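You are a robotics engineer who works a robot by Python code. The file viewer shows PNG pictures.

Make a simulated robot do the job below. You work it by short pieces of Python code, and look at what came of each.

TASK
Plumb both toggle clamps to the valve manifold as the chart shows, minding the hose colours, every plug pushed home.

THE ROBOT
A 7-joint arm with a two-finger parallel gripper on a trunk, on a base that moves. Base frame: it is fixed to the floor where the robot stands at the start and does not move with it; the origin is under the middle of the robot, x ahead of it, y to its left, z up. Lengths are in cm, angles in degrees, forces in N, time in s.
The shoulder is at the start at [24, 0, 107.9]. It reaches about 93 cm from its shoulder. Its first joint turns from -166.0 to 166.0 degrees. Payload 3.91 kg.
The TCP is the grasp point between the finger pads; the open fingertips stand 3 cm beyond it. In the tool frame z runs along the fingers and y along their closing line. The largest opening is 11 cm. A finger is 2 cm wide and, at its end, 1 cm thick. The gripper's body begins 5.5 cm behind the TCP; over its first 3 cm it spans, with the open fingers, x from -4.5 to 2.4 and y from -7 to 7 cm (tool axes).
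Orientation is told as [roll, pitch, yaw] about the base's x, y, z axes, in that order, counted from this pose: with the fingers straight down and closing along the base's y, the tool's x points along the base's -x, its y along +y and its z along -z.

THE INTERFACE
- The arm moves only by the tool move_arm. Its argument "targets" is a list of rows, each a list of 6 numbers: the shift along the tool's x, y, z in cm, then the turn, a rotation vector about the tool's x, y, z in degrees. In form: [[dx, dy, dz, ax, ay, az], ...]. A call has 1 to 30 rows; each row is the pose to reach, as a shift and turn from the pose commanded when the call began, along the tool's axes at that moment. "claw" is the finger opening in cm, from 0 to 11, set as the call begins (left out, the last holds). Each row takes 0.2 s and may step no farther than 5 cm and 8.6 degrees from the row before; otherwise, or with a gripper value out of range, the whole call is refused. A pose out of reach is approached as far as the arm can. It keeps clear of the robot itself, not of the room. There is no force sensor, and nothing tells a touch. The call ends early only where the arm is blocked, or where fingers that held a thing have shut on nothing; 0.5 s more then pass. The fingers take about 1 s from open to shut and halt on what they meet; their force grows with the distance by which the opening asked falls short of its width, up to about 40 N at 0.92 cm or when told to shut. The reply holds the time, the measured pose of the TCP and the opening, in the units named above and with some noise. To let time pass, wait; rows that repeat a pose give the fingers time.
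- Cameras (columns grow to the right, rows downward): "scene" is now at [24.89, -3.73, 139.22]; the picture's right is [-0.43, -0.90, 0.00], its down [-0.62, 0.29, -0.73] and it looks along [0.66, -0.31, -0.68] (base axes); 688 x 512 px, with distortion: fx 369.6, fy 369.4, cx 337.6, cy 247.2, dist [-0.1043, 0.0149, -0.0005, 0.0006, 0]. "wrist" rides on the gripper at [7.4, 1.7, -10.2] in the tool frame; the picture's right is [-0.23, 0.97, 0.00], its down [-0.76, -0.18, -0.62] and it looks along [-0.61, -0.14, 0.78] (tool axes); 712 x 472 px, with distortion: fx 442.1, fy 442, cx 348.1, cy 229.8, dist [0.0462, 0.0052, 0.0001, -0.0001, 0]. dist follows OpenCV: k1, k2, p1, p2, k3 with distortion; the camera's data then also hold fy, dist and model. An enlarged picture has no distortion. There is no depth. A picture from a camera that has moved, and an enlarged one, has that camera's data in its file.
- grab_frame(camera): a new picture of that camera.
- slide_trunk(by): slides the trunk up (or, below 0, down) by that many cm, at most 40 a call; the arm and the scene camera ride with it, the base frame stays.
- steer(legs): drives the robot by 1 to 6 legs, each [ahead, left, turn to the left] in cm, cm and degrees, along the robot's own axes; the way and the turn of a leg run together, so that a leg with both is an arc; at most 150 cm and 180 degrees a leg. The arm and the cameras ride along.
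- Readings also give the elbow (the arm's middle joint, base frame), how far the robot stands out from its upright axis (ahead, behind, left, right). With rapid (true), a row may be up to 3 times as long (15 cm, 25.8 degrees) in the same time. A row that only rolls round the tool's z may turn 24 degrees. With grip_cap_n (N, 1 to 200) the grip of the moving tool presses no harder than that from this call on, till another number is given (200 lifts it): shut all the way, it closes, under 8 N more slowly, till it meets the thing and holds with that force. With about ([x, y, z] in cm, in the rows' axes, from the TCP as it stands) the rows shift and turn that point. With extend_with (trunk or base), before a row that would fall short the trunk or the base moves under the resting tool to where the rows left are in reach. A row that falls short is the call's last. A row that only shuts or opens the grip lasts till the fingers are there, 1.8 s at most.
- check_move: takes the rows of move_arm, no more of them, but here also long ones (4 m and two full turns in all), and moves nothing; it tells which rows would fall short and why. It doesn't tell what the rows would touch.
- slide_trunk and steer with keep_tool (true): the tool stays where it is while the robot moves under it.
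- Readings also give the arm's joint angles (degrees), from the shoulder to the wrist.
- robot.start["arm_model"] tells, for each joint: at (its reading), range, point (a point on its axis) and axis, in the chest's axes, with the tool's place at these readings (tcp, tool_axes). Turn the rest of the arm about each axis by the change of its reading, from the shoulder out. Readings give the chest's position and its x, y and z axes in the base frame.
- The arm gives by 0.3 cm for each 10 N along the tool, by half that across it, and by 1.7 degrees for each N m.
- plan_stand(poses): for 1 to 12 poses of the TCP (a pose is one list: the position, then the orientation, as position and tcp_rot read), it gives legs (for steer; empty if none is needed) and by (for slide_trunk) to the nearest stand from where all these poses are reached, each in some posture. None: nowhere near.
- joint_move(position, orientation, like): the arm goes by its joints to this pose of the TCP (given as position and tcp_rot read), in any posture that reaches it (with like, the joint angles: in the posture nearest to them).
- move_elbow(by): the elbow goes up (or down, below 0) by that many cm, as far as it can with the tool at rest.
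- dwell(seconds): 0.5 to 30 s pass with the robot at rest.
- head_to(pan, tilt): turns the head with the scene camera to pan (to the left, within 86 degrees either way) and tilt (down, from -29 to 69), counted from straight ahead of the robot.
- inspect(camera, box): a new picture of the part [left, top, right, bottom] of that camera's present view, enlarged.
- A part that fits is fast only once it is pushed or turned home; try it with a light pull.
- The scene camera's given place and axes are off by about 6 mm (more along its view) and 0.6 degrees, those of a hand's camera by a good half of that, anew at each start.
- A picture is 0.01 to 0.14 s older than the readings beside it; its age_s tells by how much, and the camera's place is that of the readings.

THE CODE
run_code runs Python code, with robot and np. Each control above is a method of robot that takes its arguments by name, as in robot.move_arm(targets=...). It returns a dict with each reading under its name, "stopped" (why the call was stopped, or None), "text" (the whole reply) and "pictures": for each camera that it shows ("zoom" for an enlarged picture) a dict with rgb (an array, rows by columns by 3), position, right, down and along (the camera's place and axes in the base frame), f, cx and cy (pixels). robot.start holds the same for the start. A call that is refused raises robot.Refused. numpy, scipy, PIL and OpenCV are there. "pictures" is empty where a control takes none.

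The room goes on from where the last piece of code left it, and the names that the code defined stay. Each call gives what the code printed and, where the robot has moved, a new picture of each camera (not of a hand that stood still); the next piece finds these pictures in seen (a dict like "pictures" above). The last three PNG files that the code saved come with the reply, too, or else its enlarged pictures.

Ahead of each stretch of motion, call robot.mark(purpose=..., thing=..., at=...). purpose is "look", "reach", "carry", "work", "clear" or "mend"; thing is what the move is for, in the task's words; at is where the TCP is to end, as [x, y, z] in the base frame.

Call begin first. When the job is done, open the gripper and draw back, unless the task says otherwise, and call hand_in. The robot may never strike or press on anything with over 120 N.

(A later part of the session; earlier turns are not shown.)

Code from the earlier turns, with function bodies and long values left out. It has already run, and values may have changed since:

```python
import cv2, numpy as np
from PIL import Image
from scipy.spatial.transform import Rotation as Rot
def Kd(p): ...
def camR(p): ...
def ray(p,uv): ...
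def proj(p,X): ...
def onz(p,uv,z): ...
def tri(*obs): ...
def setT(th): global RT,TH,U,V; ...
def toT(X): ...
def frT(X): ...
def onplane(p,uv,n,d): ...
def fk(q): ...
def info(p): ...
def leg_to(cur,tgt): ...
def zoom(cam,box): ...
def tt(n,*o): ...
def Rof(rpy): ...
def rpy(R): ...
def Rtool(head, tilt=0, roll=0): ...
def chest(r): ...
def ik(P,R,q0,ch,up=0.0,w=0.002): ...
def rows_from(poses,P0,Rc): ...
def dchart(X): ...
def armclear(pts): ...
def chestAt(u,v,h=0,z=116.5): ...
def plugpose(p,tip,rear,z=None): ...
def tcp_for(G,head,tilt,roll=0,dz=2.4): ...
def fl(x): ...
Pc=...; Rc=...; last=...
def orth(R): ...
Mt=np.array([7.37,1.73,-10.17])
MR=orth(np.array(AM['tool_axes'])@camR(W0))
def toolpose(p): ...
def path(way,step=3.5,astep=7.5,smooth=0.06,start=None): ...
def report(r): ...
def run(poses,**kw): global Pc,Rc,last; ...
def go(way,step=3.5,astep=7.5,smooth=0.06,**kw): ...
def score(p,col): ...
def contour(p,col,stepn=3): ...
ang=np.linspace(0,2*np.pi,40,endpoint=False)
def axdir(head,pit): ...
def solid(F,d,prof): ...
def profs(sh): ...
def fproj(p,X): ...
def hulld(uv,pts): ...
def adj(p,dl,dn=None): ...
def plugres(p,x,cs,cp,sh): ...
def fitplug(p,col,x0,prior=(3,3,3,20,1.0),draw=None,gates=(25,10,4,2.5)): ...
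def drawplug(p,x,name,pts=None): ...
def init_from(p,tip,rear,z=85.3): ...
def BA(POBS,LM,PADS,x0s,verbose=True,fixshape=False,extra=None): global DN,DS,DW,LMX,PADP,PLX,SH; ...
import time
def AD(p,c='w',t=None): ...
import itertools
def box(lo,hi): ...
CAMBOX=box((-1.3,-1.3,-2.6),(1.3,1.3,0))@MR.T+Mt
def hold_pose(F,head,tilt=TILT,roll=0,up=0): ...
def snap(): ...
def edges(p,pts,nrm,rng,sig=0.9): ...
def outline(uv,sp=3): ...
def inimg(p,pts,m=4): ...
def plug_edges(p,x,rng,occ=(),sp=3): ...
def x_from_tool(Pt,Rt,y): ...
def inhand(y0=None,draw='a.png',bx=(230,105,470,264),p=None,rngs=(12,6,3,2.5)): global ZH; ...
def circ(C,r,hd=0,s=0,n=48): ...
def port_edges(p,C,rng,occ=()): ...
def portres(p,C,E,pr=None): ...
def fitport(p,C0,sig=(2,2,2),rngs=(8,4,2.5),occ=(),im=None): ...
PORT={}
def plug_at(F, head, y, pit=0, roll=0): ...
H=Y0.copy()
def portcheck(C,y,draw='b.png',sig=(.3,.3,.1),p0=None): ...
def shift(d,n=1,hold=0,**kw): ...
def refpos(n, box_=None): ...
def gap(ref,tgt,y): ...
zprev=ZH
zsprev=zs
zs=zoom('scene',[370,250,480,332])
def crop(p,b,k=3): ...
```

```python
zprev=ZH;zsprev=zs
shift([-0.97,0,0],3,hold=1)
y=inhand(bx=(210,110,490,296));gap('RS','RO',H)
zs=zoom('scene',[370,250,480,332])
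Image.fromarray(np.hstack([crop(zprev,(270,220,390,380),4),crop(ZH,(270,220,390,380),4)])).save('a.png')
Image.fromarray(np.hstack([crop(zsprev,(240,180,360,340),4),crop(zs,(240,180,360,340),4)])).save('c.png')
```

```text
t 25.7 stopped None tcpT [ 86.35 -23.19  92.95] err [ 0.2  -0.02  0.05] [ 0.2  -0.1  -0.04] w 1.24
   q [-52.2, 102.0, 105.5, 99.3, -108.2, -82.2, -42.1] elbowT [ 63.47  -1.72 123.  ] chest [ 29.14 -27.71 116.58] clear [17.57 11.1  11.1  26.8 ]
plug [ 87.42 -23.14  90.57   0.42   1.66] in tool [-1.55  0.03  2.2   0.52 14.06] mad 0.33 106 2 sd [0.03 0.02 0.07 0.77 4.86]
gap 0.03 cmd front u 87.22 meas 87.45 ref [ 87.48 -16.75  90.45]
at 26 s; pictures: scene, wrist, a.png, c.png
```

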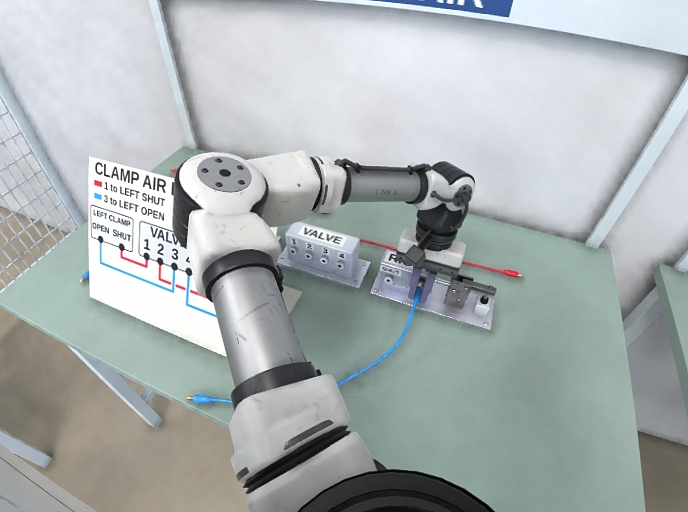

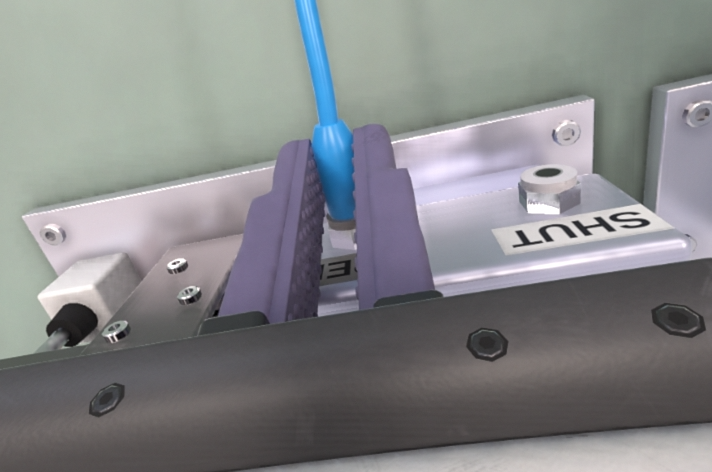

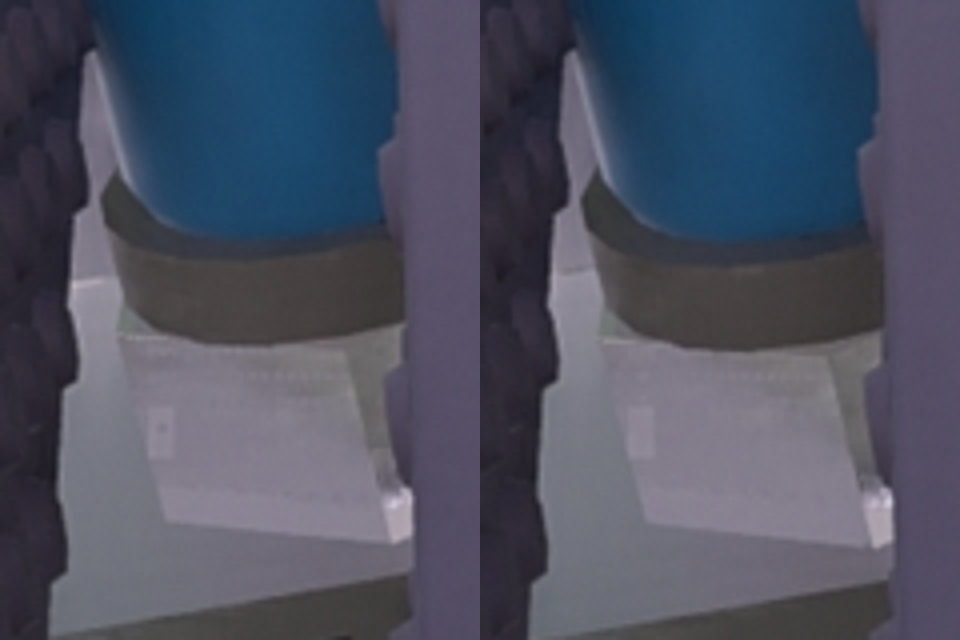

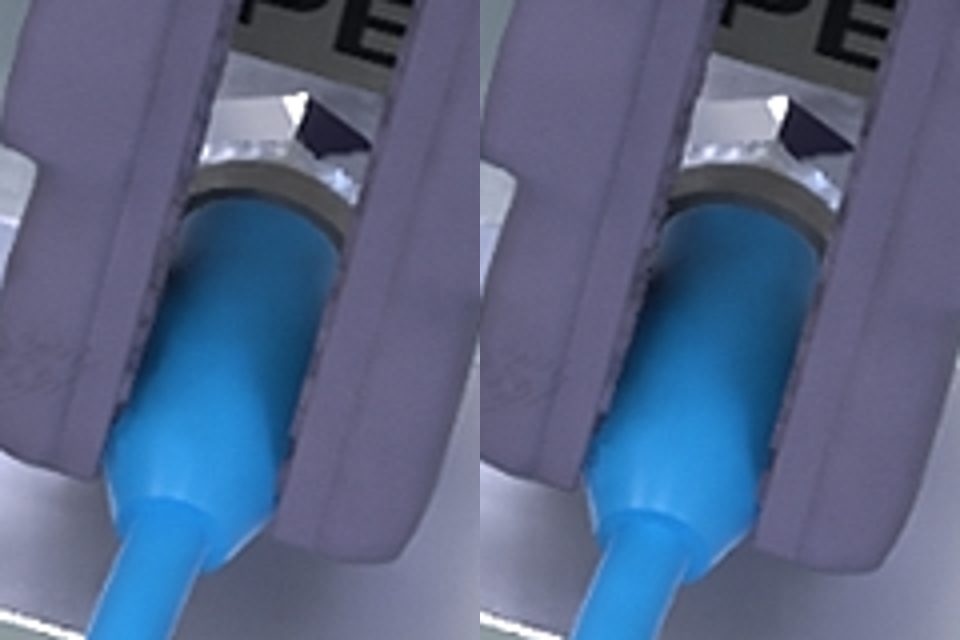

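```python
robot.mark(purpose='clear',thing='blue hose plug in RIGHT OPEN',at=fl(Pc+frT([-2,0,7])))
run([(Pc+U*0.2,Rc)],claw=3.4)
zp=zoom('wrist',[210,110,490,296])
x,cs,cp,e=fitplug(AD(zp),'blue',[87.5,-23.2,90.45,0,0],prior=(1,1,1,5,5),gates=(12,6,3));print(x,e)
Image.fromarray(zp['rgb']).save('a.png')
CB=np.array([63.2,85.0]);CT=np.array([77.6,111.9]);CV=(-0.2,42.5)
def grid(lo,hi,n): return np.array(list(itertools.product(*[np.linspace(a,b,k) for a,b,k in zip(lo,hi,n)])))
HAND={'fing':grid((-1,-3.2,-5.5),(1,3.2,3),(2,3,5)),'body':grid((-4.5,-7.3,-12.5),(2.6,7.3,-5.5),(4,7,4)),'cam':np.vstack([CAMBOX,grid((-1.3,-1.3,-2.6),(1.3,1.3,0),(3,3,3))@MR.T+Mt,np.linspace([7.5,1.7,-13],[3,.7,-15.5],5)]),
      'wrist':np.vstack([np.c_[5*np.cos(ang[::3]),5*np.sin(ang[::3]),z+0*ang[::3]] for z in np.linspace(-12,-25,7)])}
def handclear(poses):
    return {k:round(float(min(dchart(toT(v@R.T+P)).min() for P,R in poses)),1) for k,v in HAND.items()}
def predict(poses,every=4,r=None):
    r=last if r is None else r;q=np.array(r['joint angles']);ch=chest(r);m=np.ones(4)*99
    for i,(P,R) in enumerate(poses):
        q,e,pts=ik(P,R,q,ch);m=np.minimum(m,armclear(pts))
        if i%every==every-1 or i==len(poses)-1: print(i,toT(P).round(1),q.round(0),'e %.2f'%e,'elbow',pts[3].round(0),armclear(pts).round(1))
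    print('rows',len(poses),'min arm',m,handclear(poses))
zn=zoom('scene',[160,355,280,445])
xA=fitplug(AD(zn,'s'),'blue',np.r_[toT(onz(AD(seen['scene'],'s'),(195,397),85.7)),95,0],prior=(3,3,.05,20,.5),draw='b.png')[0];print(xA)
wayA=[hold_pose([87,-23.2,94],0),hold_pose([80,-21,98],15),hold_pose([60,-11,97],75),hold_pose([xA[0]-0.5,xA[1]-2,94],xA[3]),hold_pose([xA[0],xA[1],88.7],xA[3])]
pa=path(wayA,step=3.5,astep=7);predict(pa)
```

```text
t 26.5 stopped None tcpT [ 86.44 -23.23  92.91] err [ 0.09 -0.06  0.01] [0.1  0.1  0.08] w 3.44
   q [-52.2, 101.8, 105.6, 99.2, -108.3, -82.3, -42.1] elbowT [ 63.58  -1.82 122.76] chest [ 29.1  -27.73 116.59] clear [17.54 11.01 11.01 26.76]
[ 87.41 -23.22  90.46  -0.46   0.05] 1.1857750156368827
[ 53.83   7.07  85.7  109.14   0.01]
3 [ 78.1 -20.7 100. ] [ -68.  110.   98.  116. -116.  -80.  -60.] e 0.00 elbow [ 55.   3. 129.] [28.4 19.4 16.2 19.9]
7 [ 69.1 -16.5 100. ] [ -89.  115.   95.  131. -119.  -72.  -80.] e 0.00 elbow [ 43.   5. 131.] [38.9 28.9 16.5 15.7]
11 [ 60.5 -11.5  99.4] [-113.  118.   94.  141. -118.  -65.  -92.] e 0.00 elbow [ 30.   3. 133.] [44.7 40.2 19.  17. ]
15 [55.2  0.2 97. ] [-128.  116.  102.  132. -117.  -63.  -93.] e 0.00 elbow [ 22.   0. 132.] [45.4 47.3 22.9 19.4]
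18 [54.2  6.1 91.2] [-126.  111.  111.  123. -111.  -60.  -94.] e 0.00 elbow [ 22.   2. 128.] [45.4 45.9 21.6 17.9]
rows 19 min arm [19.25 12.23 12.15 15.57] {'fing': 6.5, 'body': 6.8, 'cam': 14.8, 'wrist': 10.6}
at 27 s; pictures: scene, wrist, a.png, b.png
```

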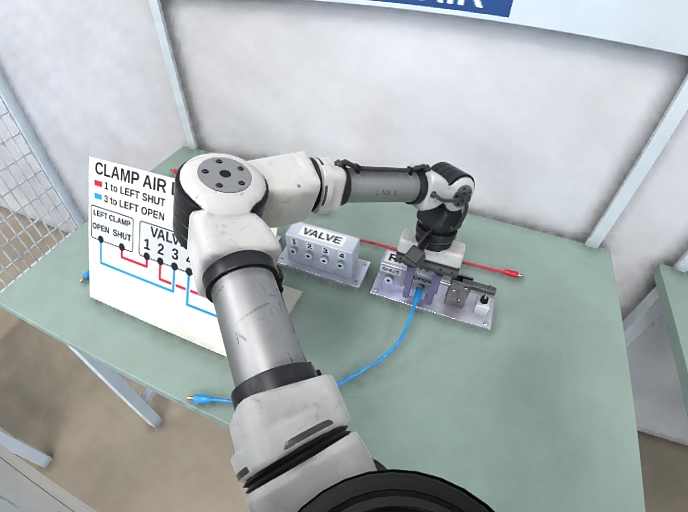

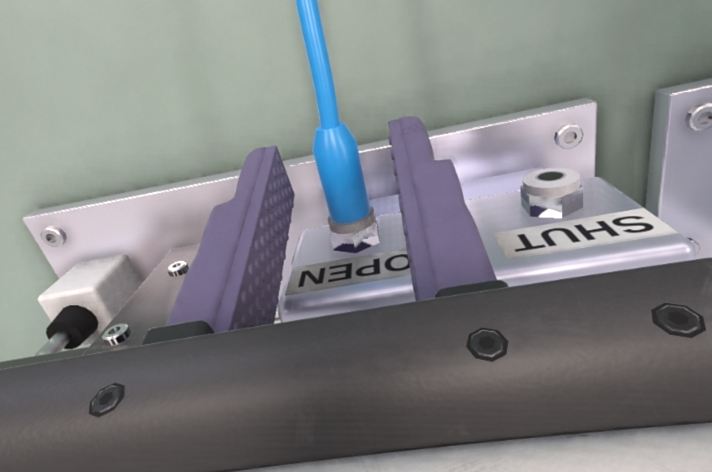

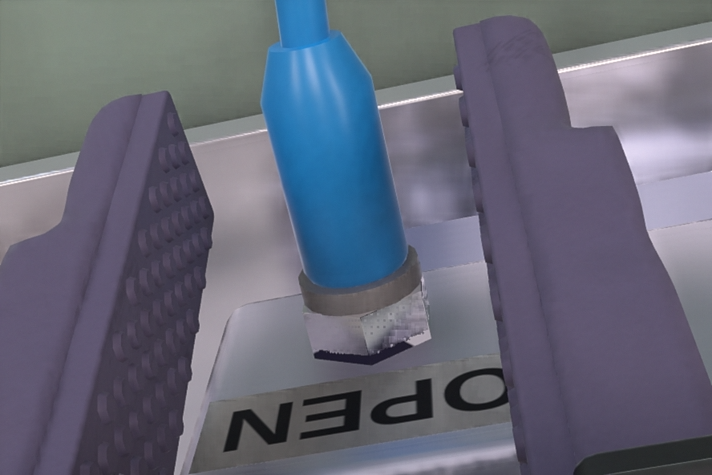

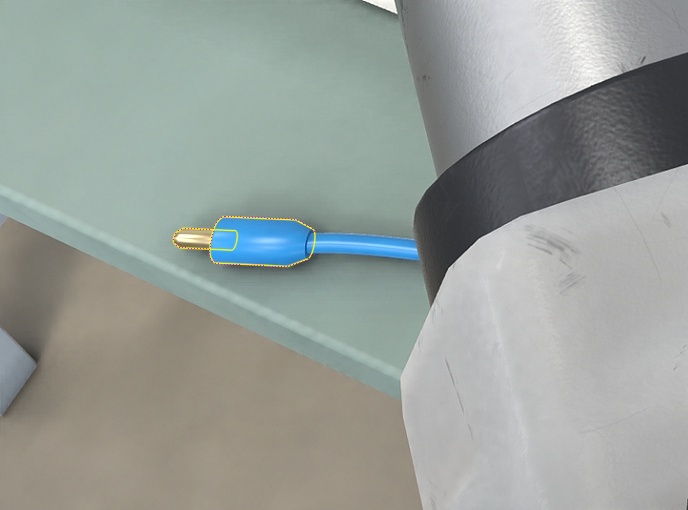

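```python
def chk(poses):
    k=int(np.ceil(len(poses)/30));ps=poses[::-1][::k][::-1]
    print(robot.check_move(targets=rows_from(ps,Pc,Rc))['text'])
chk(pa)
for P,R in pa[3::3]:
    q,e,pts=ik(P,R,np.array([-80,120,125,130,-115,-50,-90.]),chest(last),up=0.02);print(toT(P),q.round(0),pts[3])
```

```text
would fall short: row 14, 15, 16, 17, 18, 19 (row 14: the arm would meet the robot's body; short by 0.9 cm and 2.0 degrees; another posture of the arm reaches the last pose; with extend_with the robot looks for a place from which the rows are in reach)
[ 78.14 -20.72 100.02] [ -65.  124.  108.  116. -127.  -69.  -53.] [ 54.96  -1.51 135.82]
[ 71.27 -17.57 100.14] [ -82.  124.  102.  128. -125.  -65.  -70.] [ 46.69   1.76 136.13]
[ 64.63 -14.35  99.79] [-100.  124.   98.  137. -124.  -62.  -83.] [ 37.42   2.55 136.33]
[58.92 -9.11 98.99] [-117.  124.   98.  141. -122.  -59.  -89.] [ 28.32   0.63 136.32]
[55.21  0.18 97.  ] [-126.  124.  106.  132. -122.  -56.  -89.] [ 24.03  -1.1  135.9 ]
[54.18  6.07 91.24] [-118.  124.  123.  123. -124.  -47.  -85.] [ 27.14   0.95 135.13]
at 27 s; pictures: scene, wrist
```

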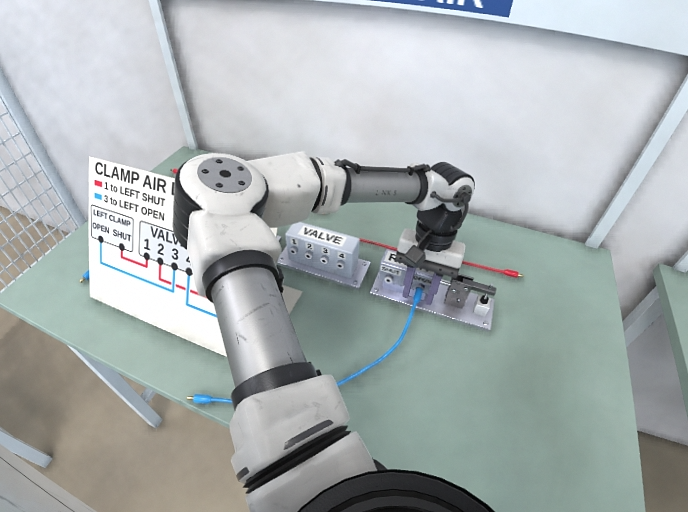

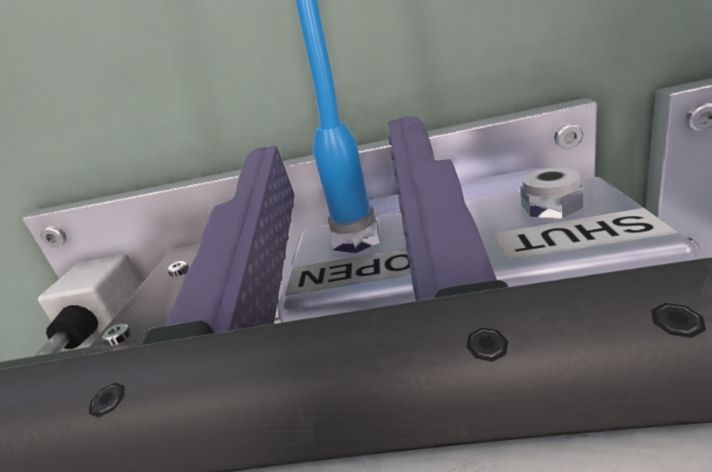

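```python
robot.mark(purpose='reach',thing='blue hose plug for valve port 4',at=fl(hold_pose(xA,xA[3])[0]))
last=robot.move_elbow(by=12);report(last)
wayA=[hold_pose([86.8,-23.2,93],0),hold_pose([80,-19,94],12),hold_pose([66,-11,92],60),hold_pose([57.5,-1,90],95),hold_pose([xA[0],xA[1],88.2],xA[3])]
pa=path(wayA,step=3.2,astep=7,smooth=0.04);predict(pa,2);chk(pa)
```

```text
t 27.7 stopped None tcpT [ 86.45 -23.26  92.96] err [ 0.1  -0.09  0.06] [ 0. -0. -0.] w 3.44
   q [-41.0, 121.8, 129.3, 99.2, -131.3, -62.6, -30.4] elbowT [ 64.7   -9.04 133.55] chest [ 29.07 -27.7  116.6 ] clear [26.71 20.41 19.44 26.32]
1 [ 83.3 -21.7  95.8] [ -50.  124.  122.  106. -129.  -64.  -36.] e 0.00 elbow [ 61.  -6. 135.] [29.1 21.3 18.8 23.1]
3 [ 78.1 -18.8  96.3] [ -63.  124.  116.  116. -126.  -63.  -47.] e 0.00 elbow [ 56.  -2. 135.] [32.1 22.3 16.1 18. ]
5 [ 74.1 -16.6  95.8] [ -72.  124.  113.  122. -124.  -61.  -58.] e 0.00 elbow [ 51.   0. 136.] [35.1 24.3 14.1 14.7]
7 [ 70.3 -14.5  95.3] [ -81.  124.  112.  128. -122.  -58.  -69.] e 0.00 elbow [ 47.   2. 136.] [38.1 27.2 12.6 12.6]
9 [ 66.6 -12.4  94.7] [ -91.  124.  111.  133. -120.  -55.  -78.] e 0.00 elbow [ 42.   3. 136.] [41.1 31.  12.5 11.8]
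11 [63.3 -9.2 94. ] [-100.  124.  112.  135. -118.  -52.  -83.] e 0.00 elbow [ 37.   3. 136.] [43.3 35.1 13.3 11.5]
13 [60.2 -5.4 93.2] [-108.  124.  114.  134. -118.  -50.  -87.] e 0.00 elbow [ 32.   2. 136.] [44.6 39.  15.5 12.7]
15 [57.2 -0.9 92.3] [-115.  124.  117.  132. -118.  -48.  -89.] e 0.00 elbow [ 29.   2. 135.] [45.2 42.5 18.6 15.2]
17 [54.8  4.7 91.1] [-119.  121.  120.  125. -120.  -49.  -88.] e 0.00 elbow [ 26.   1. 134.] [45.4 44.6 20.8 17.2]
18 [54.2  6.1 90.7] [-120.  121.  121.  123. -120.  -49.  -88.] e 0.00 elbow [ 26.   1. 133.] [45.4 45.  21.4 17.7]
rows 19 min arm [28.   21.31 12.33 11.45] {'fing': 4.4, 'body': 1.7, 'cam': 14.5, 'wrist': 6.3}
would fall short: row 15, 16, 17, 18, 19 (row 15: the arm would meet the robot's body; short by 0.9 cm and 2.0 degrees; another posture of the arm reaches the last pose; with extend_with the robot looks for a place from which the rows are in reach)
at 28 s; pictures: scene, wrist
```

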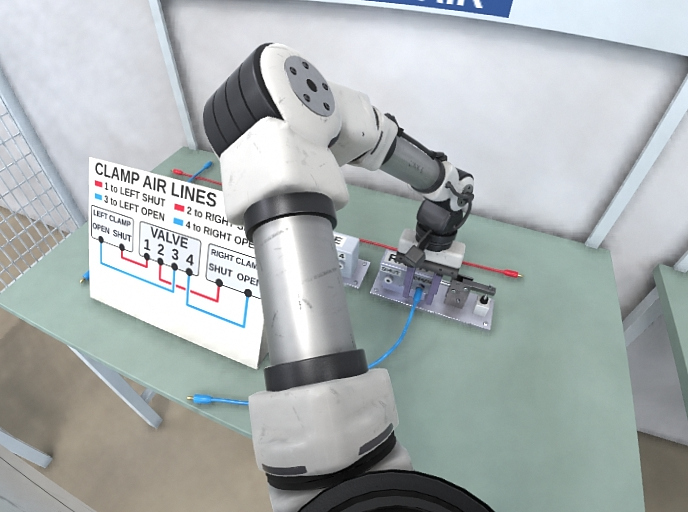

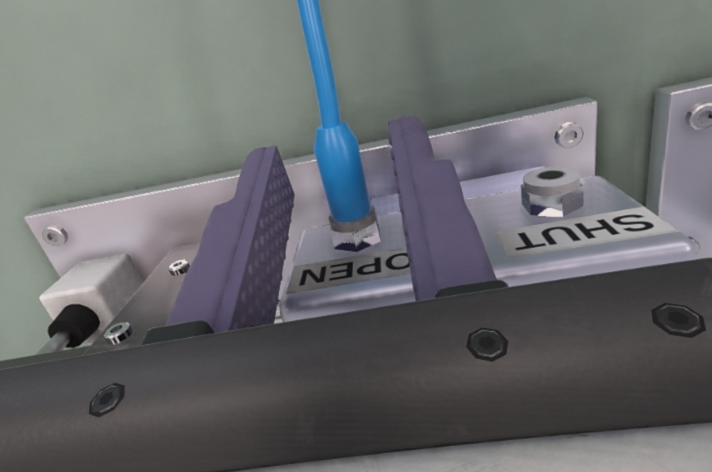

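```python
S7=seen['scene']
go([hold_pose([86.8,-23.2,94.5],0),hold_pose([79,-20,96],15)],step=3)
b=frT((16,-35,0))
def base_now(r=None):
    r=last if r is None else r;c,C=chest(r);hd=np.degrees(np.arctan2(C[1,0],C[0,0]));p=c-14*C[:,0];return [p[0],p[1],hd]
last=robot.steer(legs=[leg_to(base_now(),(b[0],b[1],-18.3+25))],keep_tool=True);report(last);print(last['robot x, y, heading'],last['stands out'])
wayA=[hold_pose([64,-13,94],62),hold_pose([55.5,-1,91],95),hold_pose([xA[0],xA[1],88.2],xA[3])]
pa=path(wayA,step=3.2,astep=7);predict(pa,3);chk(pa)
```

```text
t 29.3 stopped None tcpT [ 77.86 -20.39  98.68] err [-0.12 -0.12  0.14] [-0.   0.   0.2] w 3.44
   q [-64.9, 122.2, 108.5, 116.5, -124.5, -68.7, -50.7] elbowT [ 55.3   -1.03 134.38] chest [ 29.11 -27.73 116.48] clear [31.93 22.71 17.91 19.7 ]
t 33.3 stopped None tcpT [ 77.9  -20.41  98.69] err [-0.08 -0.14  0.15] [0.09 0.03 0.18] w 3.44
   q [-36.0, 118.7, 106.6, 114.5, -122.5, -71.3, -55.6] elbowT [ 56.12   1.18 132.7 ] chest [ 28.7  -28.97 116.44] clear [29.87 20.81 16.77 19.66]
[3.93, -38.24, 6.8] [72.1, 34.0, 34.0, 34.0]
2 [ 72.9 -18.1  97.8] [ -46.  122.  107.  124. -124.  -64.  -68.] e 0.00 elbow [ 51.   3. 135.] [35.  24.7 15.8 16.3]
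5 [ 66.9 -15.4  97. ] [ -60.  124.  105.  135. -121.  -58.  -83.] e 0.00 elbow [ 44.   5. 136.] [40.  30.1 15.2 14.8]
8 [ 61.4 -10.7  95.7] [ -76.  124.  106.  141. -118.  -53.  -93.] e 0.00 elbow [ 35.   6. 136.] [43.5 36.7 16.2 14.4]
11 [56.8 -3.6 93.9] [ -90.  124.  111.  139. -116.  -50.  -95.] e 0.00 elbow [ 28.   4. 135.] [44.6 43.  19.4 16.1]
14 [54.4  4.7 91.2] [ -95.  120.  117.  129. -116.  -49.  -95.] e 0.00 elbow [ 25.   5. 133.] [44.6 45.3 21.2 17.6]
15 [54.2  6.1 90.7] [ -95.  120.  118.  127. -116.  -49.  -95.] e 0.00 elbow [ 25.   5. 133.] [44.6 45.4 21.4 17.7]
rows 16 min arm [30.93 21.5  15.24 14.4 ] {'fing': 6.2, 'body': 4.2, 'cam': 14.5, 'wrist': 9.2}
every row is in reach
at 33 s; pictures: scene, wrist
```

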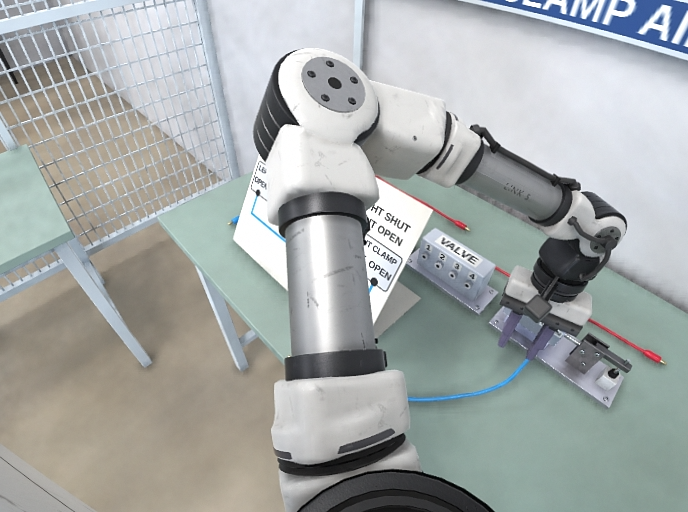

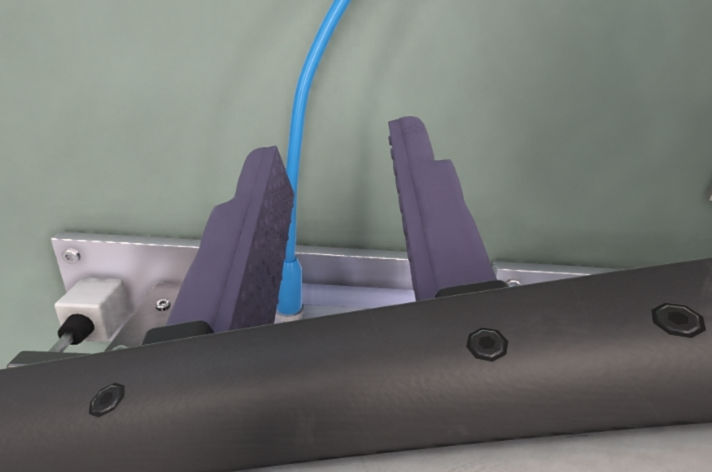

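```python
S8=seen['scene'];W8=seen['wrist']
run(pa)
last=robot.head_to(pan=0,tilt=45)
def zbox(cam,X,w=170):
    p=AD(robot.grab_frame(camera=cam)['pictures'][cam],cam[0]);uv=fproj(p,frT(X))[0];Hh,W=p['rgb'].shape[:2];hh=w*Hh/W
    x0=np.clip(uv[0]-w/2,0,W-w);y0=np.clip(uv[1]-hh/2,0,Hh-hh);return zoom(cam,[x0,y0,x0+w,y0+hh])
def measure_plug(col,x0,cam='wrist',w=240,prior=(3,3,.3,20,1.5),draw='a.png',gates=(40,15,6,3,2.5)):
    x0=np.array(x0,float);z=zbox(cam,toT(frT(x0[:3])-0.8*axdir(x0[3],x0[4])),w)
    x,cs,cp,e=fitplug(AD(z,cam[0]),col,x0,prior=prior,draw=draw,gates=gates);print('plug',x,'rms %.2f'%e,len(cs),len(cp))
    if cam=='wrist':
        Pt,Rt=toolpose(z);dt=Rt.T@axdir(x[3],x[4]);y=np.r_[Rt.T@(frT(x[:3])-Pt),np.degrees(np.arctan2(dt[1],-dt[0])),np.degrees(np.arcsin(-dt[2]))]
        print('   in tool',y,'camTCP-cmd',toT(Pt-Pc),'meas-cmd',toT(np.array(last['position'])-Pc));return x,y
    return x,None
xA,_=measure_plug('blue',xA)
```

```text
t 36.9 stopped None tcpT [54.03  5.71 90.95] err [-0.15 -0.36  0.21] [-0.25  0.12 -0.09] w 3.44
   q [-101.6, 105.6, 107.5, 127.4, -105.4, -63.9, -101.7] elbowT [ 19.84   5.18 124.99] chest [ 28.48 -29.09 116.44] clear [44.85 46.12 21.75 18.1 ]
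plug [ 53.89   7.04  85.68 109.3    0.55] rms 0.35 192 62
   in tool [-2.3  -0.34  4.98  0.34 12.62] camTCP-cmd [-0.2  -0.28  0.29] meas-cmd [-0.12 -0.39  0.23]
at 38 s; pictures: scene, wrist, a.png
```

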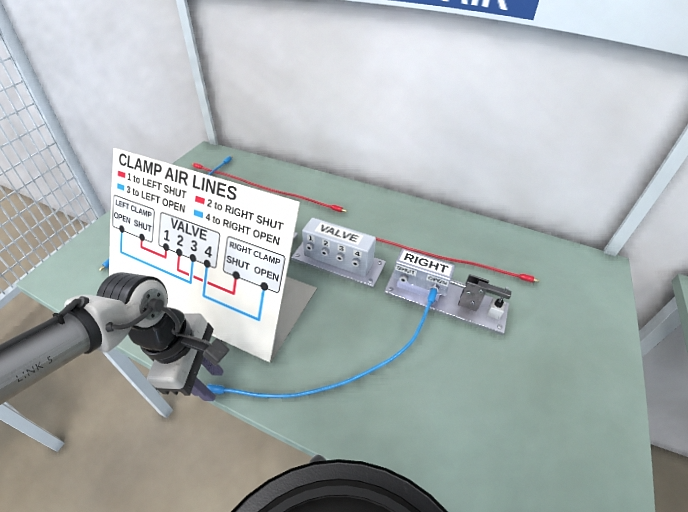

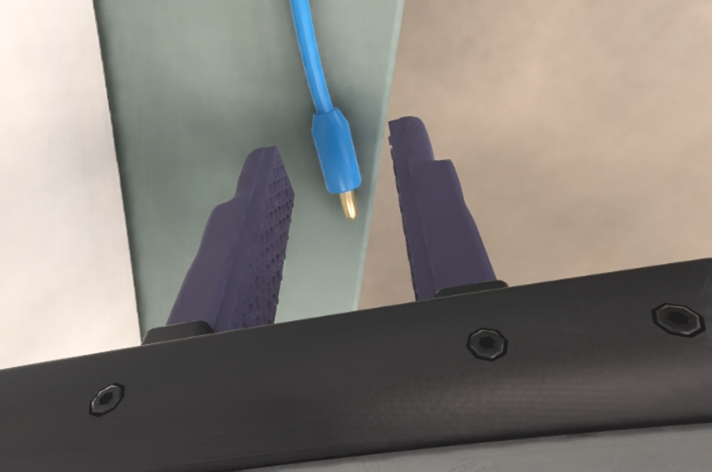

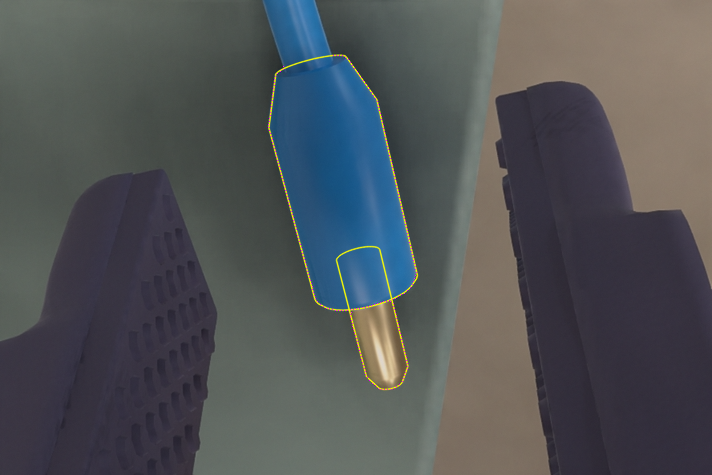

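```python
S9=robot.grab_frame(camera='scene')['pictures']['scene']
z9a=zoom('scene',[195,260,455,450]);z9b=zoom('scene',[285,200,405,290]);z9c=zoom('scene',[370,220,550,354]);z9d=zoom('scene',[180,125,360,259]);z9e=zoom('scene',[50,220,166,306])
def sync(k=1.0):
    global Pc,Rc
    Pt,Rt=toolpose(snap());Pm=(Pt+np.array(last['position']))/2;Rm=Rot.from_matrix([Rt,Rof(last['tcp_rot'])]).mean().as_matrix()
    Pc=Pc+k*(Pm-Pc);Rc=Rot.from_rotvec(k*Rot.from_matrix(Rm@Rc.T).as_rotvec()).as_matrix()@Rc
sync(0.9)
go([hold_pose([xA[0],xA[1],85.7],xA[3])],step=1.8)
xA2,yA=measure_plug('blue',xA,draw=None)
```

```text
t 39.1 stopped None tcpT [54.21  6.12 88.25] err [-0.03  0.08  0.01] [0.06 0.13 0.18] w 3.44
   q [-99.6, 103.6, 111.5, 125.9, -101.9, -61.6, -102.6] elbowT [ 20.41   5.95 123.72] chest [ 28.5  -29.09 116.49] clear [44.83 44.64 20.19 16.54]
plug [ 53.96   7.12  85.74 109.31   1.  ] rms 0.70 226 70
   in tool [-1.47  0.02  2.26 -0.07 13.06] camTCP-cmd [0.06 0.18 0.02] meas-cmd [-0.03  0.08  0.01]
at 39 s; pictures: scene, wrist, 110_zoom.png, 111_zoom.png, 115_zoom.png
```

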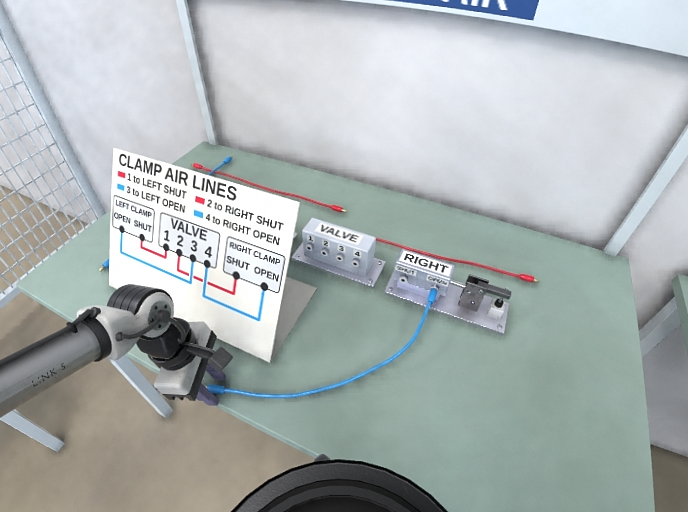

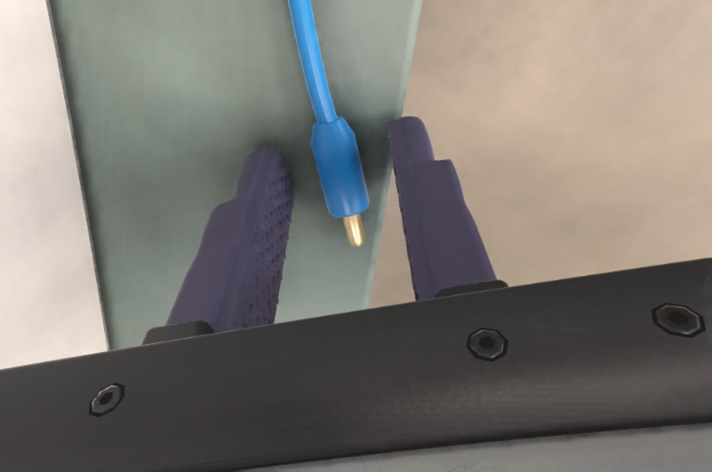

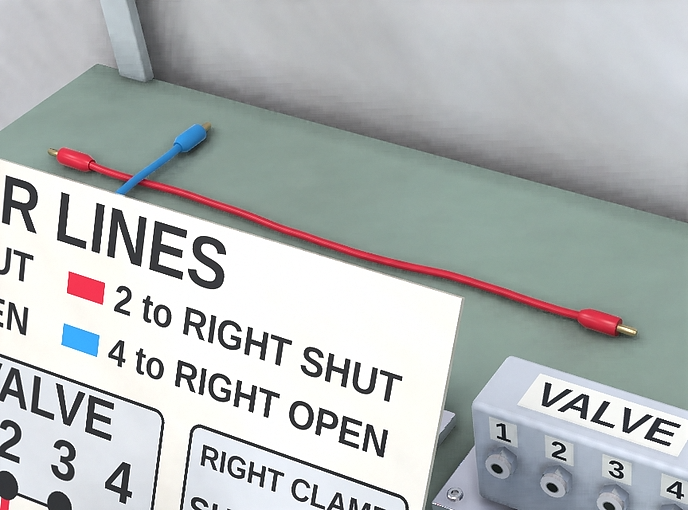

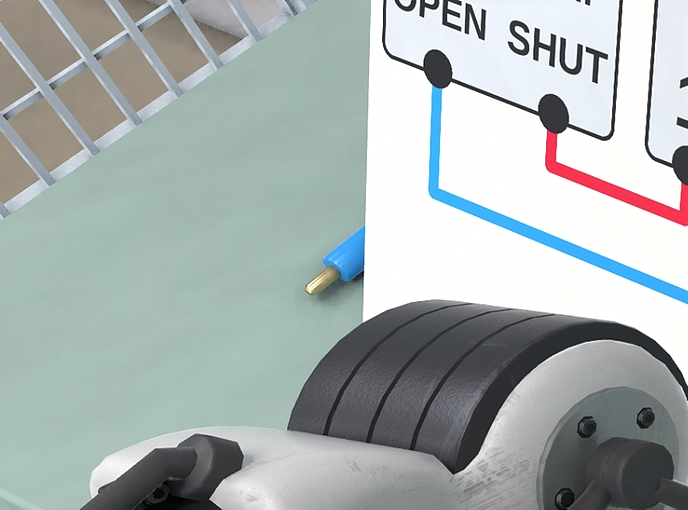

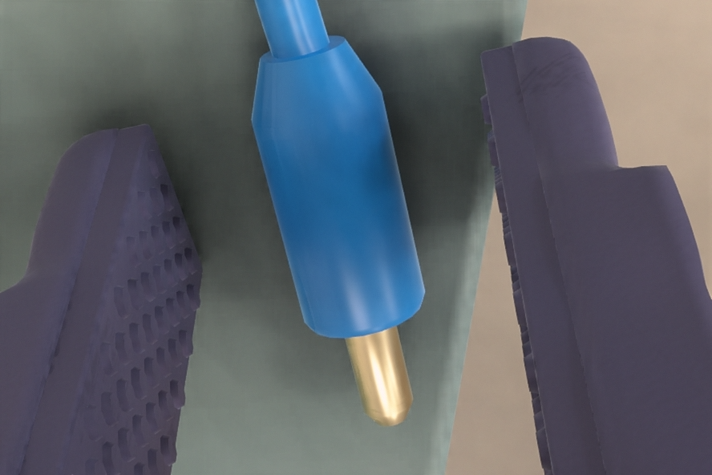

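```python
run([(Pc,Rc)],claw=0)
Y0=np.array([-1.48,0,2.29,0,12.5]);H=Y0.copy()
y=inhand(bx=(210,110,490,296))
Image.fromarray(z9a['rgb']).save('b.png');Image.fromarray(z9c['rgb']).save('c.png')
import shutil,os;print(os.cpu_count())
```

```text
t 40.0 stopped None tcpT [54.23  6.09 88.25] err [-0.01  0.05  0.01] [0.06 0.13 0.18] w 1.22
   q [-99.6, 103.6, 111.5, 125.9, -101.9, -61.6, -102.7] elbowT [ 20.41   5.95 123.72] chest [ 28.5  -29.09 116.48] clear [44.83 44.63 20.18 16.53]
plug [ 53.95   7.09  85.86 110.31   3.33] in tool [-1.47  0.03  2.13  0.97 15.39] mad 0.50 109 23 sd [0.03 0.02 0.07 0.71 3.57]
2
at 40 s; pictures: scene, wrist, a.png, b.png, c.png
```

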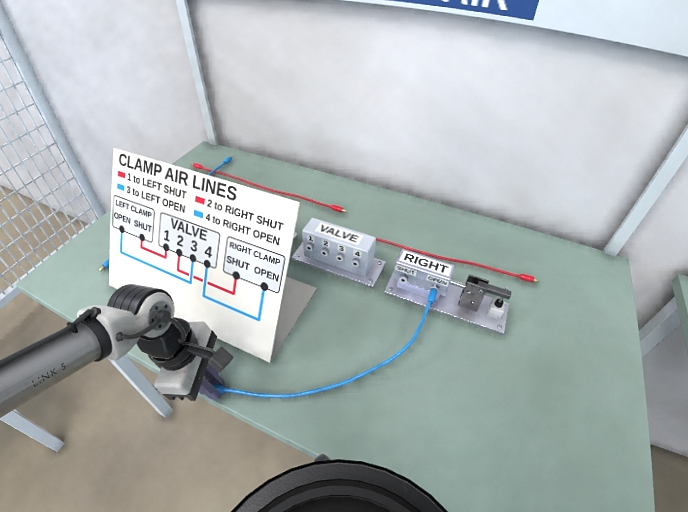

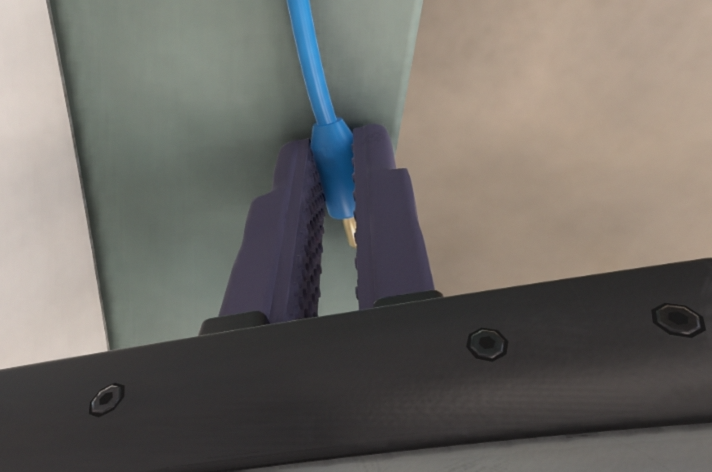

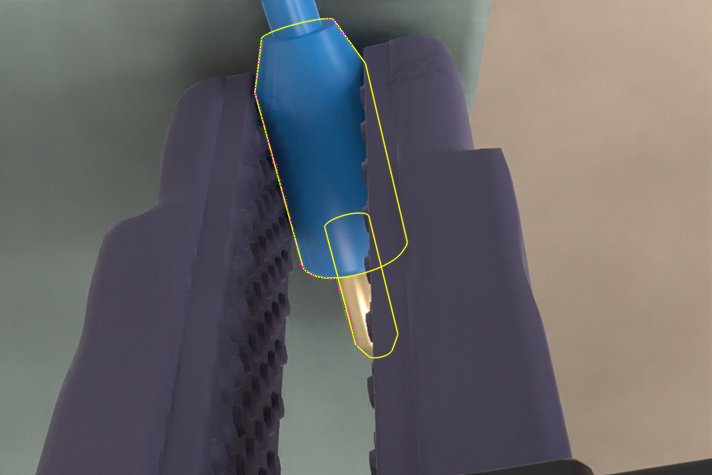

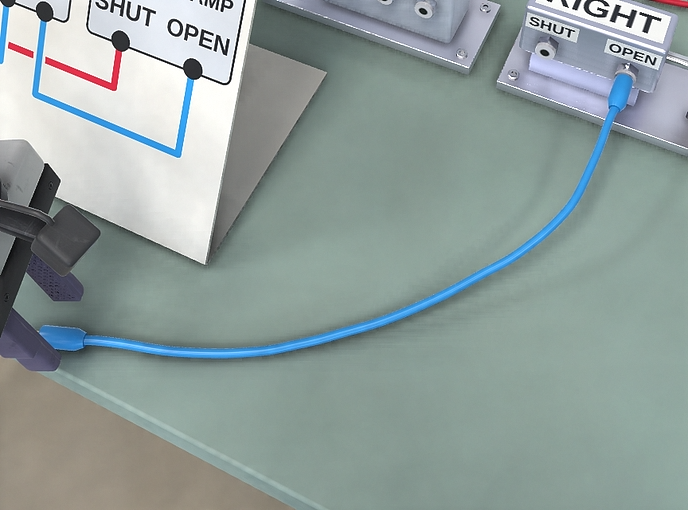

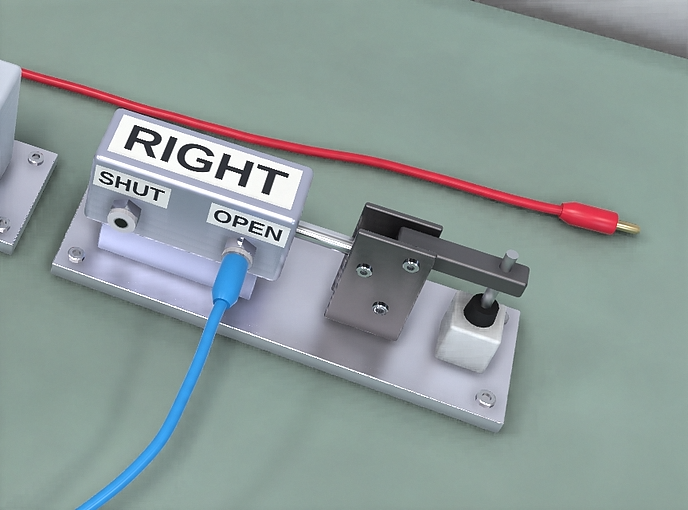

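```python
LS_=np.r_[3,np.ones(22)*2,3];NN=25;SN=np.r_[0,np.cumsum(LS_)]
sc=np.r_[-1.1,-0.5,np.linspace(0.4,49.6,75),50.5,51.1]
BI=np.zeros((len(sc),NN))
for k,s in enumerate(sc):
    i=int(np.clip(np.searchsorted(SN,s)-1,0,NN-2));a=(s-SN[i])/LS_[i];BI[k,i]=1-a;BI[k,i+1]=a
RAD=np.where(((sc>0)&(sc<2.6))|((sc>47.4)&(sc<50)),0.7,0.3)
D1=(np.eye(NN,k=1)-np.eye(NN))[:-1];D2=np.diff(D1/LS_[:,None],axis=0)
BOXES=[((52.6,-66,80),(124,66,85)),((88.7,-8.5,84),(93.3,6.7,93.8)),((86.9,-10.9,84),(95.1,9.1,85.8))]
for lo,hi in [((88.7,-25.2,84),(92.8,-14.8,93.2)),((86.7,-38.5,84),(94.8,-13.4,85.8)),((89.6,-32,84),(92,-28.3,93)),((89.4,-37,84),(92.2,-25,91.5))]:
    BOXES+=[(lo,hi),((lo[0],-1.8-hi[1],lo[2]),(hi[0],-1.8-lo[1],hi[2]))]
BLO=np.array([b[0] for b in BOXES],float);BHI=np.array([b[1] for b in BOXES],float)
def contacts(Y,others):
    Q=[np.clip(Y[:,None],BLO[None],BHI[None])]
    d=CT-CB;s=np.clip(((Y[:,[0,2]]-CB)@d)/(d@d),0,1);q=CB+s[:,None]*d
    Q.append(np.c_[q[:,0],np.clip(Y[:,1],*CV),q[:,1]][:,None]);ex=[np.zeros(len(BLO)),[0.2]]
    for O in others:
        e=np.diff(O,axis=0);t=np.clip(((Y[:,None]-O[None,:-1])*e).sum(2)/(e*e).sum(1),0,1);q=O[None,:-1]+t[...,None]*e
        k=np.linalg.norm(Y[:,None]-q,axis=2).argmin(1);Q.append(q[np.arange(len(Y)),k][:,None]);ex.append([0.35])
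    Q=np.concatenate(Q,1);v=Y[:,None]-Q;dd=np.linalg.norm(v,axis=2);pen=RAD[:,None]+np.concatenate(ex)[None]-dd
    i,j=np.nonzero(pen>0);n=v[i,j]/np.maximum(dd[i,j],1e-9)[:,None];n[dd[i,j]<1e-9]=[0,0,1]
    return i,j,pen[i,j],n
def solve(X,fixed,Xf,par,others=(),iters=25):
    EI,mp,mu=par;Xp=X.copy();X=X.copy();ks=EI*3;kc=150.
    w=np.r_[0,np.ones(NN-2)*2,0];w[[0,1,-2,-1]]=[mp/2,mp/2+1,mp/2+1,mp/2]
    KB=EI/2*D2.T@D2;free=np.ones((NN,3),bool);free[fixed]=False;fr=free.ravel();Yp=BI@Xp
    i0,j0,p0,n0=contacts(Yp,others);N0=kc*p0*mu;T0=np.eye(3)[None]-n0[:,:,None]*n0[:,None]
    def E(X,grad=False):
        e=D1@X;l=np.linalg.norm(e,axis=1);Y=BI@X;i,j,pen,n=contacts(Y,others);dt=np.einsum('kab,kb->ka',T0,Y[i0]-Yp[i0]);sl=np.sqrt((dt**2).sum(1)+0.02**2)
        en=.5*ks*((l-LS_)**2).sum()+.5*(X*(KB@X)).sum()+w@X[:,2]+.5*kc*(pen**2).sum()+N0@sl+0.02*((X-Xp)**2).sum()
        if not grad: return en
        t=e/l[:,None];g=D1.T@(ks*(l-LS_)[:,None]*t)+KB@X-BI[i].T@(kc*pen[:,None]*n)+BI[i0].T@(dt*(N0/sl)[:,None])+0.04*(X-Xp);g[:,2]+=w
        tt_=t[:,:,None]*t[:,None];Ms=ks*(tt_+np.clip(1-LS_/l,0,0.002)[:,None,None]*(np.eye(3)-tt_))
        B=np.vstack([D1,BI[i],BI[i0]]);M=np.concatenate([Ms,kc*n[:,:,None]*n[:,None],T0*(N0/sl)[:,None,None]])
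        Hs=(B.T@(B[:,None,:,None]*M[:,:,None,:]).reshape(len(B),-1)).reshape(NN*3,NN*3)+np.kron(KB+0.04*np.eye(NN),np.eye(3))
        return en,g.ravel(),Hs
    en,g,Hs=E(X,True);dx=np.zeros((NN,3));dx[fixed]=Xf-X[fixed];dx=dx.ravel()
    dx[fr]=np.linalg.solve(Hs[np.ix_(fr,fr)],-Hs[np.ix_(fr,~fr)]@dx[~fr]);X+=dx.reshape(NN,3)
    for it in range(iters):
        en,g,Hs=E(X,True);dx=np.zeros(NN*3);dx[fr]=-np.linalg.solve(Hs[np.ix_(fr,fr)],g[fr]);dx=dx.reshape(NN,3);m=np.abs(dx).max()
        a=min(1,0.25/m)
        while a>1e-3 and E(X+a*dx)>en:a/=2
        X+=a*dx
        if m<0.004:break
    return X
def ends(x): return np.array([x[:3],np.array(x[:3])-3*toT(axdir(x[3],x[4]))])
def straight(F0,F1): return np.array(F0)+np.outer(SN/50,np.array(F1)-np.array(F0))
def simulate(X,poses,y,par,others=(),both=False):
    out=[];cur=X[:2].copy()
    for P,R in poses:
        nx=ends(x_from_tool(P,R,y));n=int(np.ceil(max(np.abs(nx-cur).max()/0.5,np.linalg.norm((nx[0]-nx[1])-(cur[0]-cur[1]))/0.08,1)))
        for k in range(1,n+1):
            f=cur+(nx-cur)*k/n
            X=solve(X,[0,1,NN-2,NN-1] if both else [0,1],np.vstack([f,X[-2:]]) if both else f,par,others,iters=12)
        cur=nx;out.append(X)
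    return out
def freeend(X):
    d=(X[-1]-X[-2])/3;return np.r_[X[-1],np.degrees(np.arctan2(d[1],d[0])),np.degrees(np.arcsin(np.clip(d[2],-1,1)))]
YN=np.array([-1.565,0,2.267,0,12])
st=hold_pose([62.6,-57.7,85.7],-90)
p1=path([hold_pose([62.8,-57.2,92],-88),hold_pose([70,-50,100],-60),hold_pose([80,-36,98],-22),hold_pose([84,-28,92.5],0)],3,6,start=st)
p2=path([hold_pose([84.7,-23.7,90.7],0),hold_pose([87.5,-23.2,90.4],0)],1.8,start=p1[-1])
X0=straight([62.6,-57.7,85.7],[62.6,-7.7,85.7])
sims={}
for par in [(4000,8,0.5),(4000,20,0.5),(8000,20,0.5)]:
    t0=time.time();o=simulate(solve(X0,[0,1],X0[:2],par),p1+p2,YN,par);sims[par]=o
    print(par,freeend(o[len(p1)-1]),freeend(o[-1]),round(time.time()-t0,1))
im=z9a['rgb'].copy()
for (par,o),c in zip(sims.items(),[(255,0,0),(255,255,0),(255,0,255)]): cv2.polylines(im,[fproj(AD(z9a,'s'),o[-1]@RT.T).round().astype(np.int32)],False,c,1)
Image.fromarray(im).save('a.png')
```

```text
(4000, 8, 0.5) [56.35  4.29 85.76 96.7   2.93] [ 48.94   4.38  84.94 128.03  -3.16] 0.5
(4000, 20, 0.5) [59.81  1.65 85.72 79.23  2.64] [ 53.63   4.54  85.72 102.12   2.54] 0.5
(8000, 20, 0.5) [56.29  4.98 85.72 96.86  3.16] [ 51.34   6.57  85.61 120.62   2.06] 0.5
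at 40 s; pictures: a.png
```

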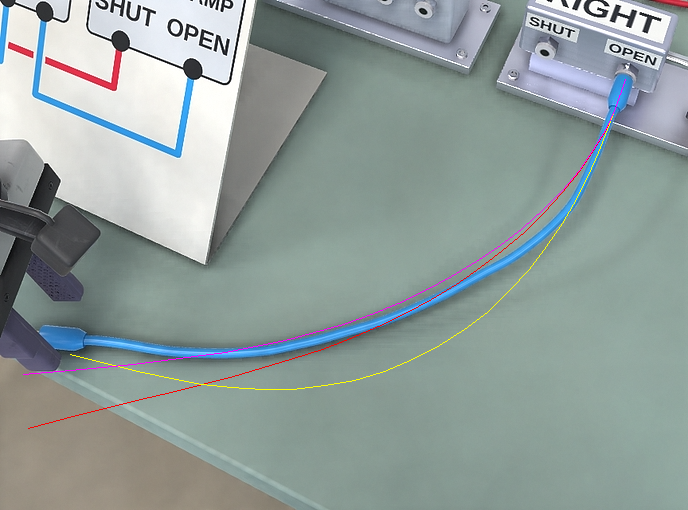

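```python
PARS=[(8000,25,0.5),(4000,12,0.4),(5000,25,0.3),(10000,12,1.0)]
for par in PARS:
    o=simulate(solve(X0,[0,1],X0[:2],par),p1+p2,YN,par);sims[par]=o;print(par,freeend(o[len(p1)-1]),freeend(o[-1]))
def sceneplug(p,col,tip,rear,z=85.7,draw=None):
    q=AD(p,'s');x=fitplug(q,col,init_from(q,tip,rear,z),prior=(3,3,.02,20,.5),gates=(8,4,2.5),draw=draw)[0];return x
r1R=sceneplug(z9c,'red',(638,231),(561,211));r2R=sceneplug(z9d,'red',(637,333),(579,317));r2L=sceneplug(z9d,'red',(49,151),(95,166));b2F=sceneplug(z9d,'blue',(210,124),(178,147));b2N=sceneplug(z9e,'blue',(306,292),(364,243))
print(r1R,r2R,r2L,b2F,b2N,toT(onz(AD(z9c,'s'),(22,74),85.3)),sep='\n')
def plot(sets,name='a.png',k=6):
    im=np.full((90*k+50*k,140*k,3),255,np.uint8)
    top=lambda X:np.c_[(70-np.array(X)[:,1])*k,(130-np.array(X)[:,0])*k].round().astype(np.int32)
    side=lambda X:np.c_[(70-np.array(X)[:,1])*k,(90+130-np.array(X)[:,2])*k].round().astype(np.int32)
    for f in (top,side):
        for lo,hi in BOXES+[((CB[0],CV[0],85),(CT[0],CV[1],CT[1]))]:
            a=f([lo,hi]);cv2.rectangle(im,tuple(map(int,a[0])),tuple(map(int,a[1])),(120,120,120),1)
        for X,c,w in sets:
            cv2.polylines(im,[f(X)],False,c,w,cv2.LINE_AA);cv2.polylines(im,[f(X[:2]),f(X[-2:])],False,c,w+3,cv2.LINE_AA)
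    Image.fromarray(im).save(name)
for n,v in zip(('p1','p2','p3','p4'),(4.5,0.9,-2.7,-6.3)): PORT[n]=np.array([87.5,v,90.4])
PORT['LS']=np.array([87.5,15,90.4]);PORT['LO']=np.array([87.5,21.4,90.4])
way4=[hold_pose([54.5,5,90],107),hold_pose([61,-7,92],80),hold_pose([72,-11,92.5],40),hold_pose([83.5,-9.5,92],0)]
p4=path(way4,3,6)
XB={par:simulate(sims[par][-1][::-1].copy(),p4+[hold_pose(PORT['p4'],0)],YN,par,both=True) for par in PARS}
cols=[(255,0,0),(255,140,0),(200,0,200),(120,60,0)]
sets=[(XB[par][-1],(0,0,255),1) for par in PARS]
def trial(Fa,Fb,h0,way,oth=lambda par:[XB[par][-1]]):
    ps=path([hold_pose(w[:3],*w[3:]) for w in way],3,6,start=hold_pose(Fa,h0));res={}
    for par in PARS:
        X=straight(Fa,Fb);res[par]=simulate(solve(X,[0,1],X[:2],par),ps,YN,par,oth(par));print('  ',par,freeend(res[par][-1]))
    return res
print('red1 L->p2');ra=trial([103.3,5.5,85.7],[103.3,-44.5,85.7],90,[(103,5,99,90),(85,-2,100,55),(82,0,92,5),(85,.9,90.4,0),(87.5,.9,90.4,0)])
print('red2 R->p1');rb=trial([108,6.5,85.7],[108.5,56.5,85.7],-90,[(108,6.5,99,-90),(88,5,100,-55),(84,4.5,92,-5),(85,4.5,90.4,0),(87.5,4.5,90.4,0)])
plot(sets+[(r_[par][-1],c,1) for r_ in (ra,rb) for par,c in zip(PARS,cols)])
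print('red1 R->RS');rc=trial([103.3,-44.5,85.7],[103.3,5.5,85.7],-90,[(103,-43,100,-90),(86,-27,102,-60),(82,-18,93,-5),(85,-16.8,90.4,0),(87.5,-16.8,90.4,0)])
print('blue2 N->p3');rd=trial([66.5,49,85.7],[116.5,49,85.7],180,[(70,50,100,180),(92,35,103,230),(96,5,101,270),(86,-3,99,310),(83,-2.7,92,355),(85,-2.7,90.4,360),(87.5,-2.7,90.4,360)])
plot(sets+[(r_[par][-1],c,1) for r_ in (rc,rd) for par,c in zip(PARS,cols)],'b.png')
```

```text
(8000, 25, 0.5) [57.07  4.85 85.71 93.71  3.11] [ 52.52   6.93  85.71 115.08   2.82]
(4000, 12, 0.4) [56.11  4.49 85.74 97.66  2.85] [ 49.13   4.77  84.84 128.48  -4.19]
(5000, 25, 0.3) [56.    4.79 85.71 97.99  2.79] [ 49.47   5.37  84.51 128.52  -7.64]
(10000, 12, 1.0) [58.27  4.21 85.73 87.89  3.36] [ 53.33   6.99  85.73 111.29   3.04]
[103.75 -42.9   85.7  -85.72  -0.01]
[107.54   5.67  85.7  -90.61  -0.01]
[108.35  55.5   85.7   88.25   0.01]
[116.17  47.66  85.7   -2.99   0.  ]
[  66.19   47.27   85.7  -179.32    0.01]
[101.3   -6.31  85.3 ]
red1 L->p2
   (8000, 25, 0.5) [ 98.59 -36.37  91.34 -46.87 -11.63]
   (4000, 12, 0.4) [102.9  -32.94  87.55 -40.06 -27.57]
   (5000, 25, 0.3) [ 99.25 -35.48  86.06 -45.31 -31.58]
   (10000, 12, 1.0) [ 98.76 -36.9   91.5  -48.76  -3.02]
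red2 R->p1
   (8000, 25, 0.5) [ 99.2   40.51  89.32  43.12 -14.67]
   (4000, 12, 0.4) [103.71  41.05  85.66  50.19 -21.44]
   (5000, 25, 0.3) [102.29  37.56  85.85  39.31 -32.45]
   (10000, 12, 1.0) [87.07 42.32 85.72 51.55  2.69]
red1 R->RS
   (8000, 25, 0.5) [109.51   2.51  85.77  10.56 -29.41]
   (4000, 12, 0.4) [112.35   3.68  85.53  42.22 -12.19]
   (5000, 25, 0.3) [104.99   9.42  85.54  71.59 -14.85]
   (10000, 12, 1.0) [111.24  -2.47  85.81   1.97 -27.75]
blue2 N->p3
   (8000, 25, 0.5) [ 99.84  33.35  87.64  42.56 -22.4 ]
   (4000, 12, 0.4) [106.77  28.1   85.78  32.58 -27.72]
   (5000, 25, 0.3) [106.12  26.92  85.77  28.81 -29.33]
   (10000, 12, 1.0) [99.45 34.57 90.57 46.65 -7.16]
at 40 s; pictures: a.png, b.png
```

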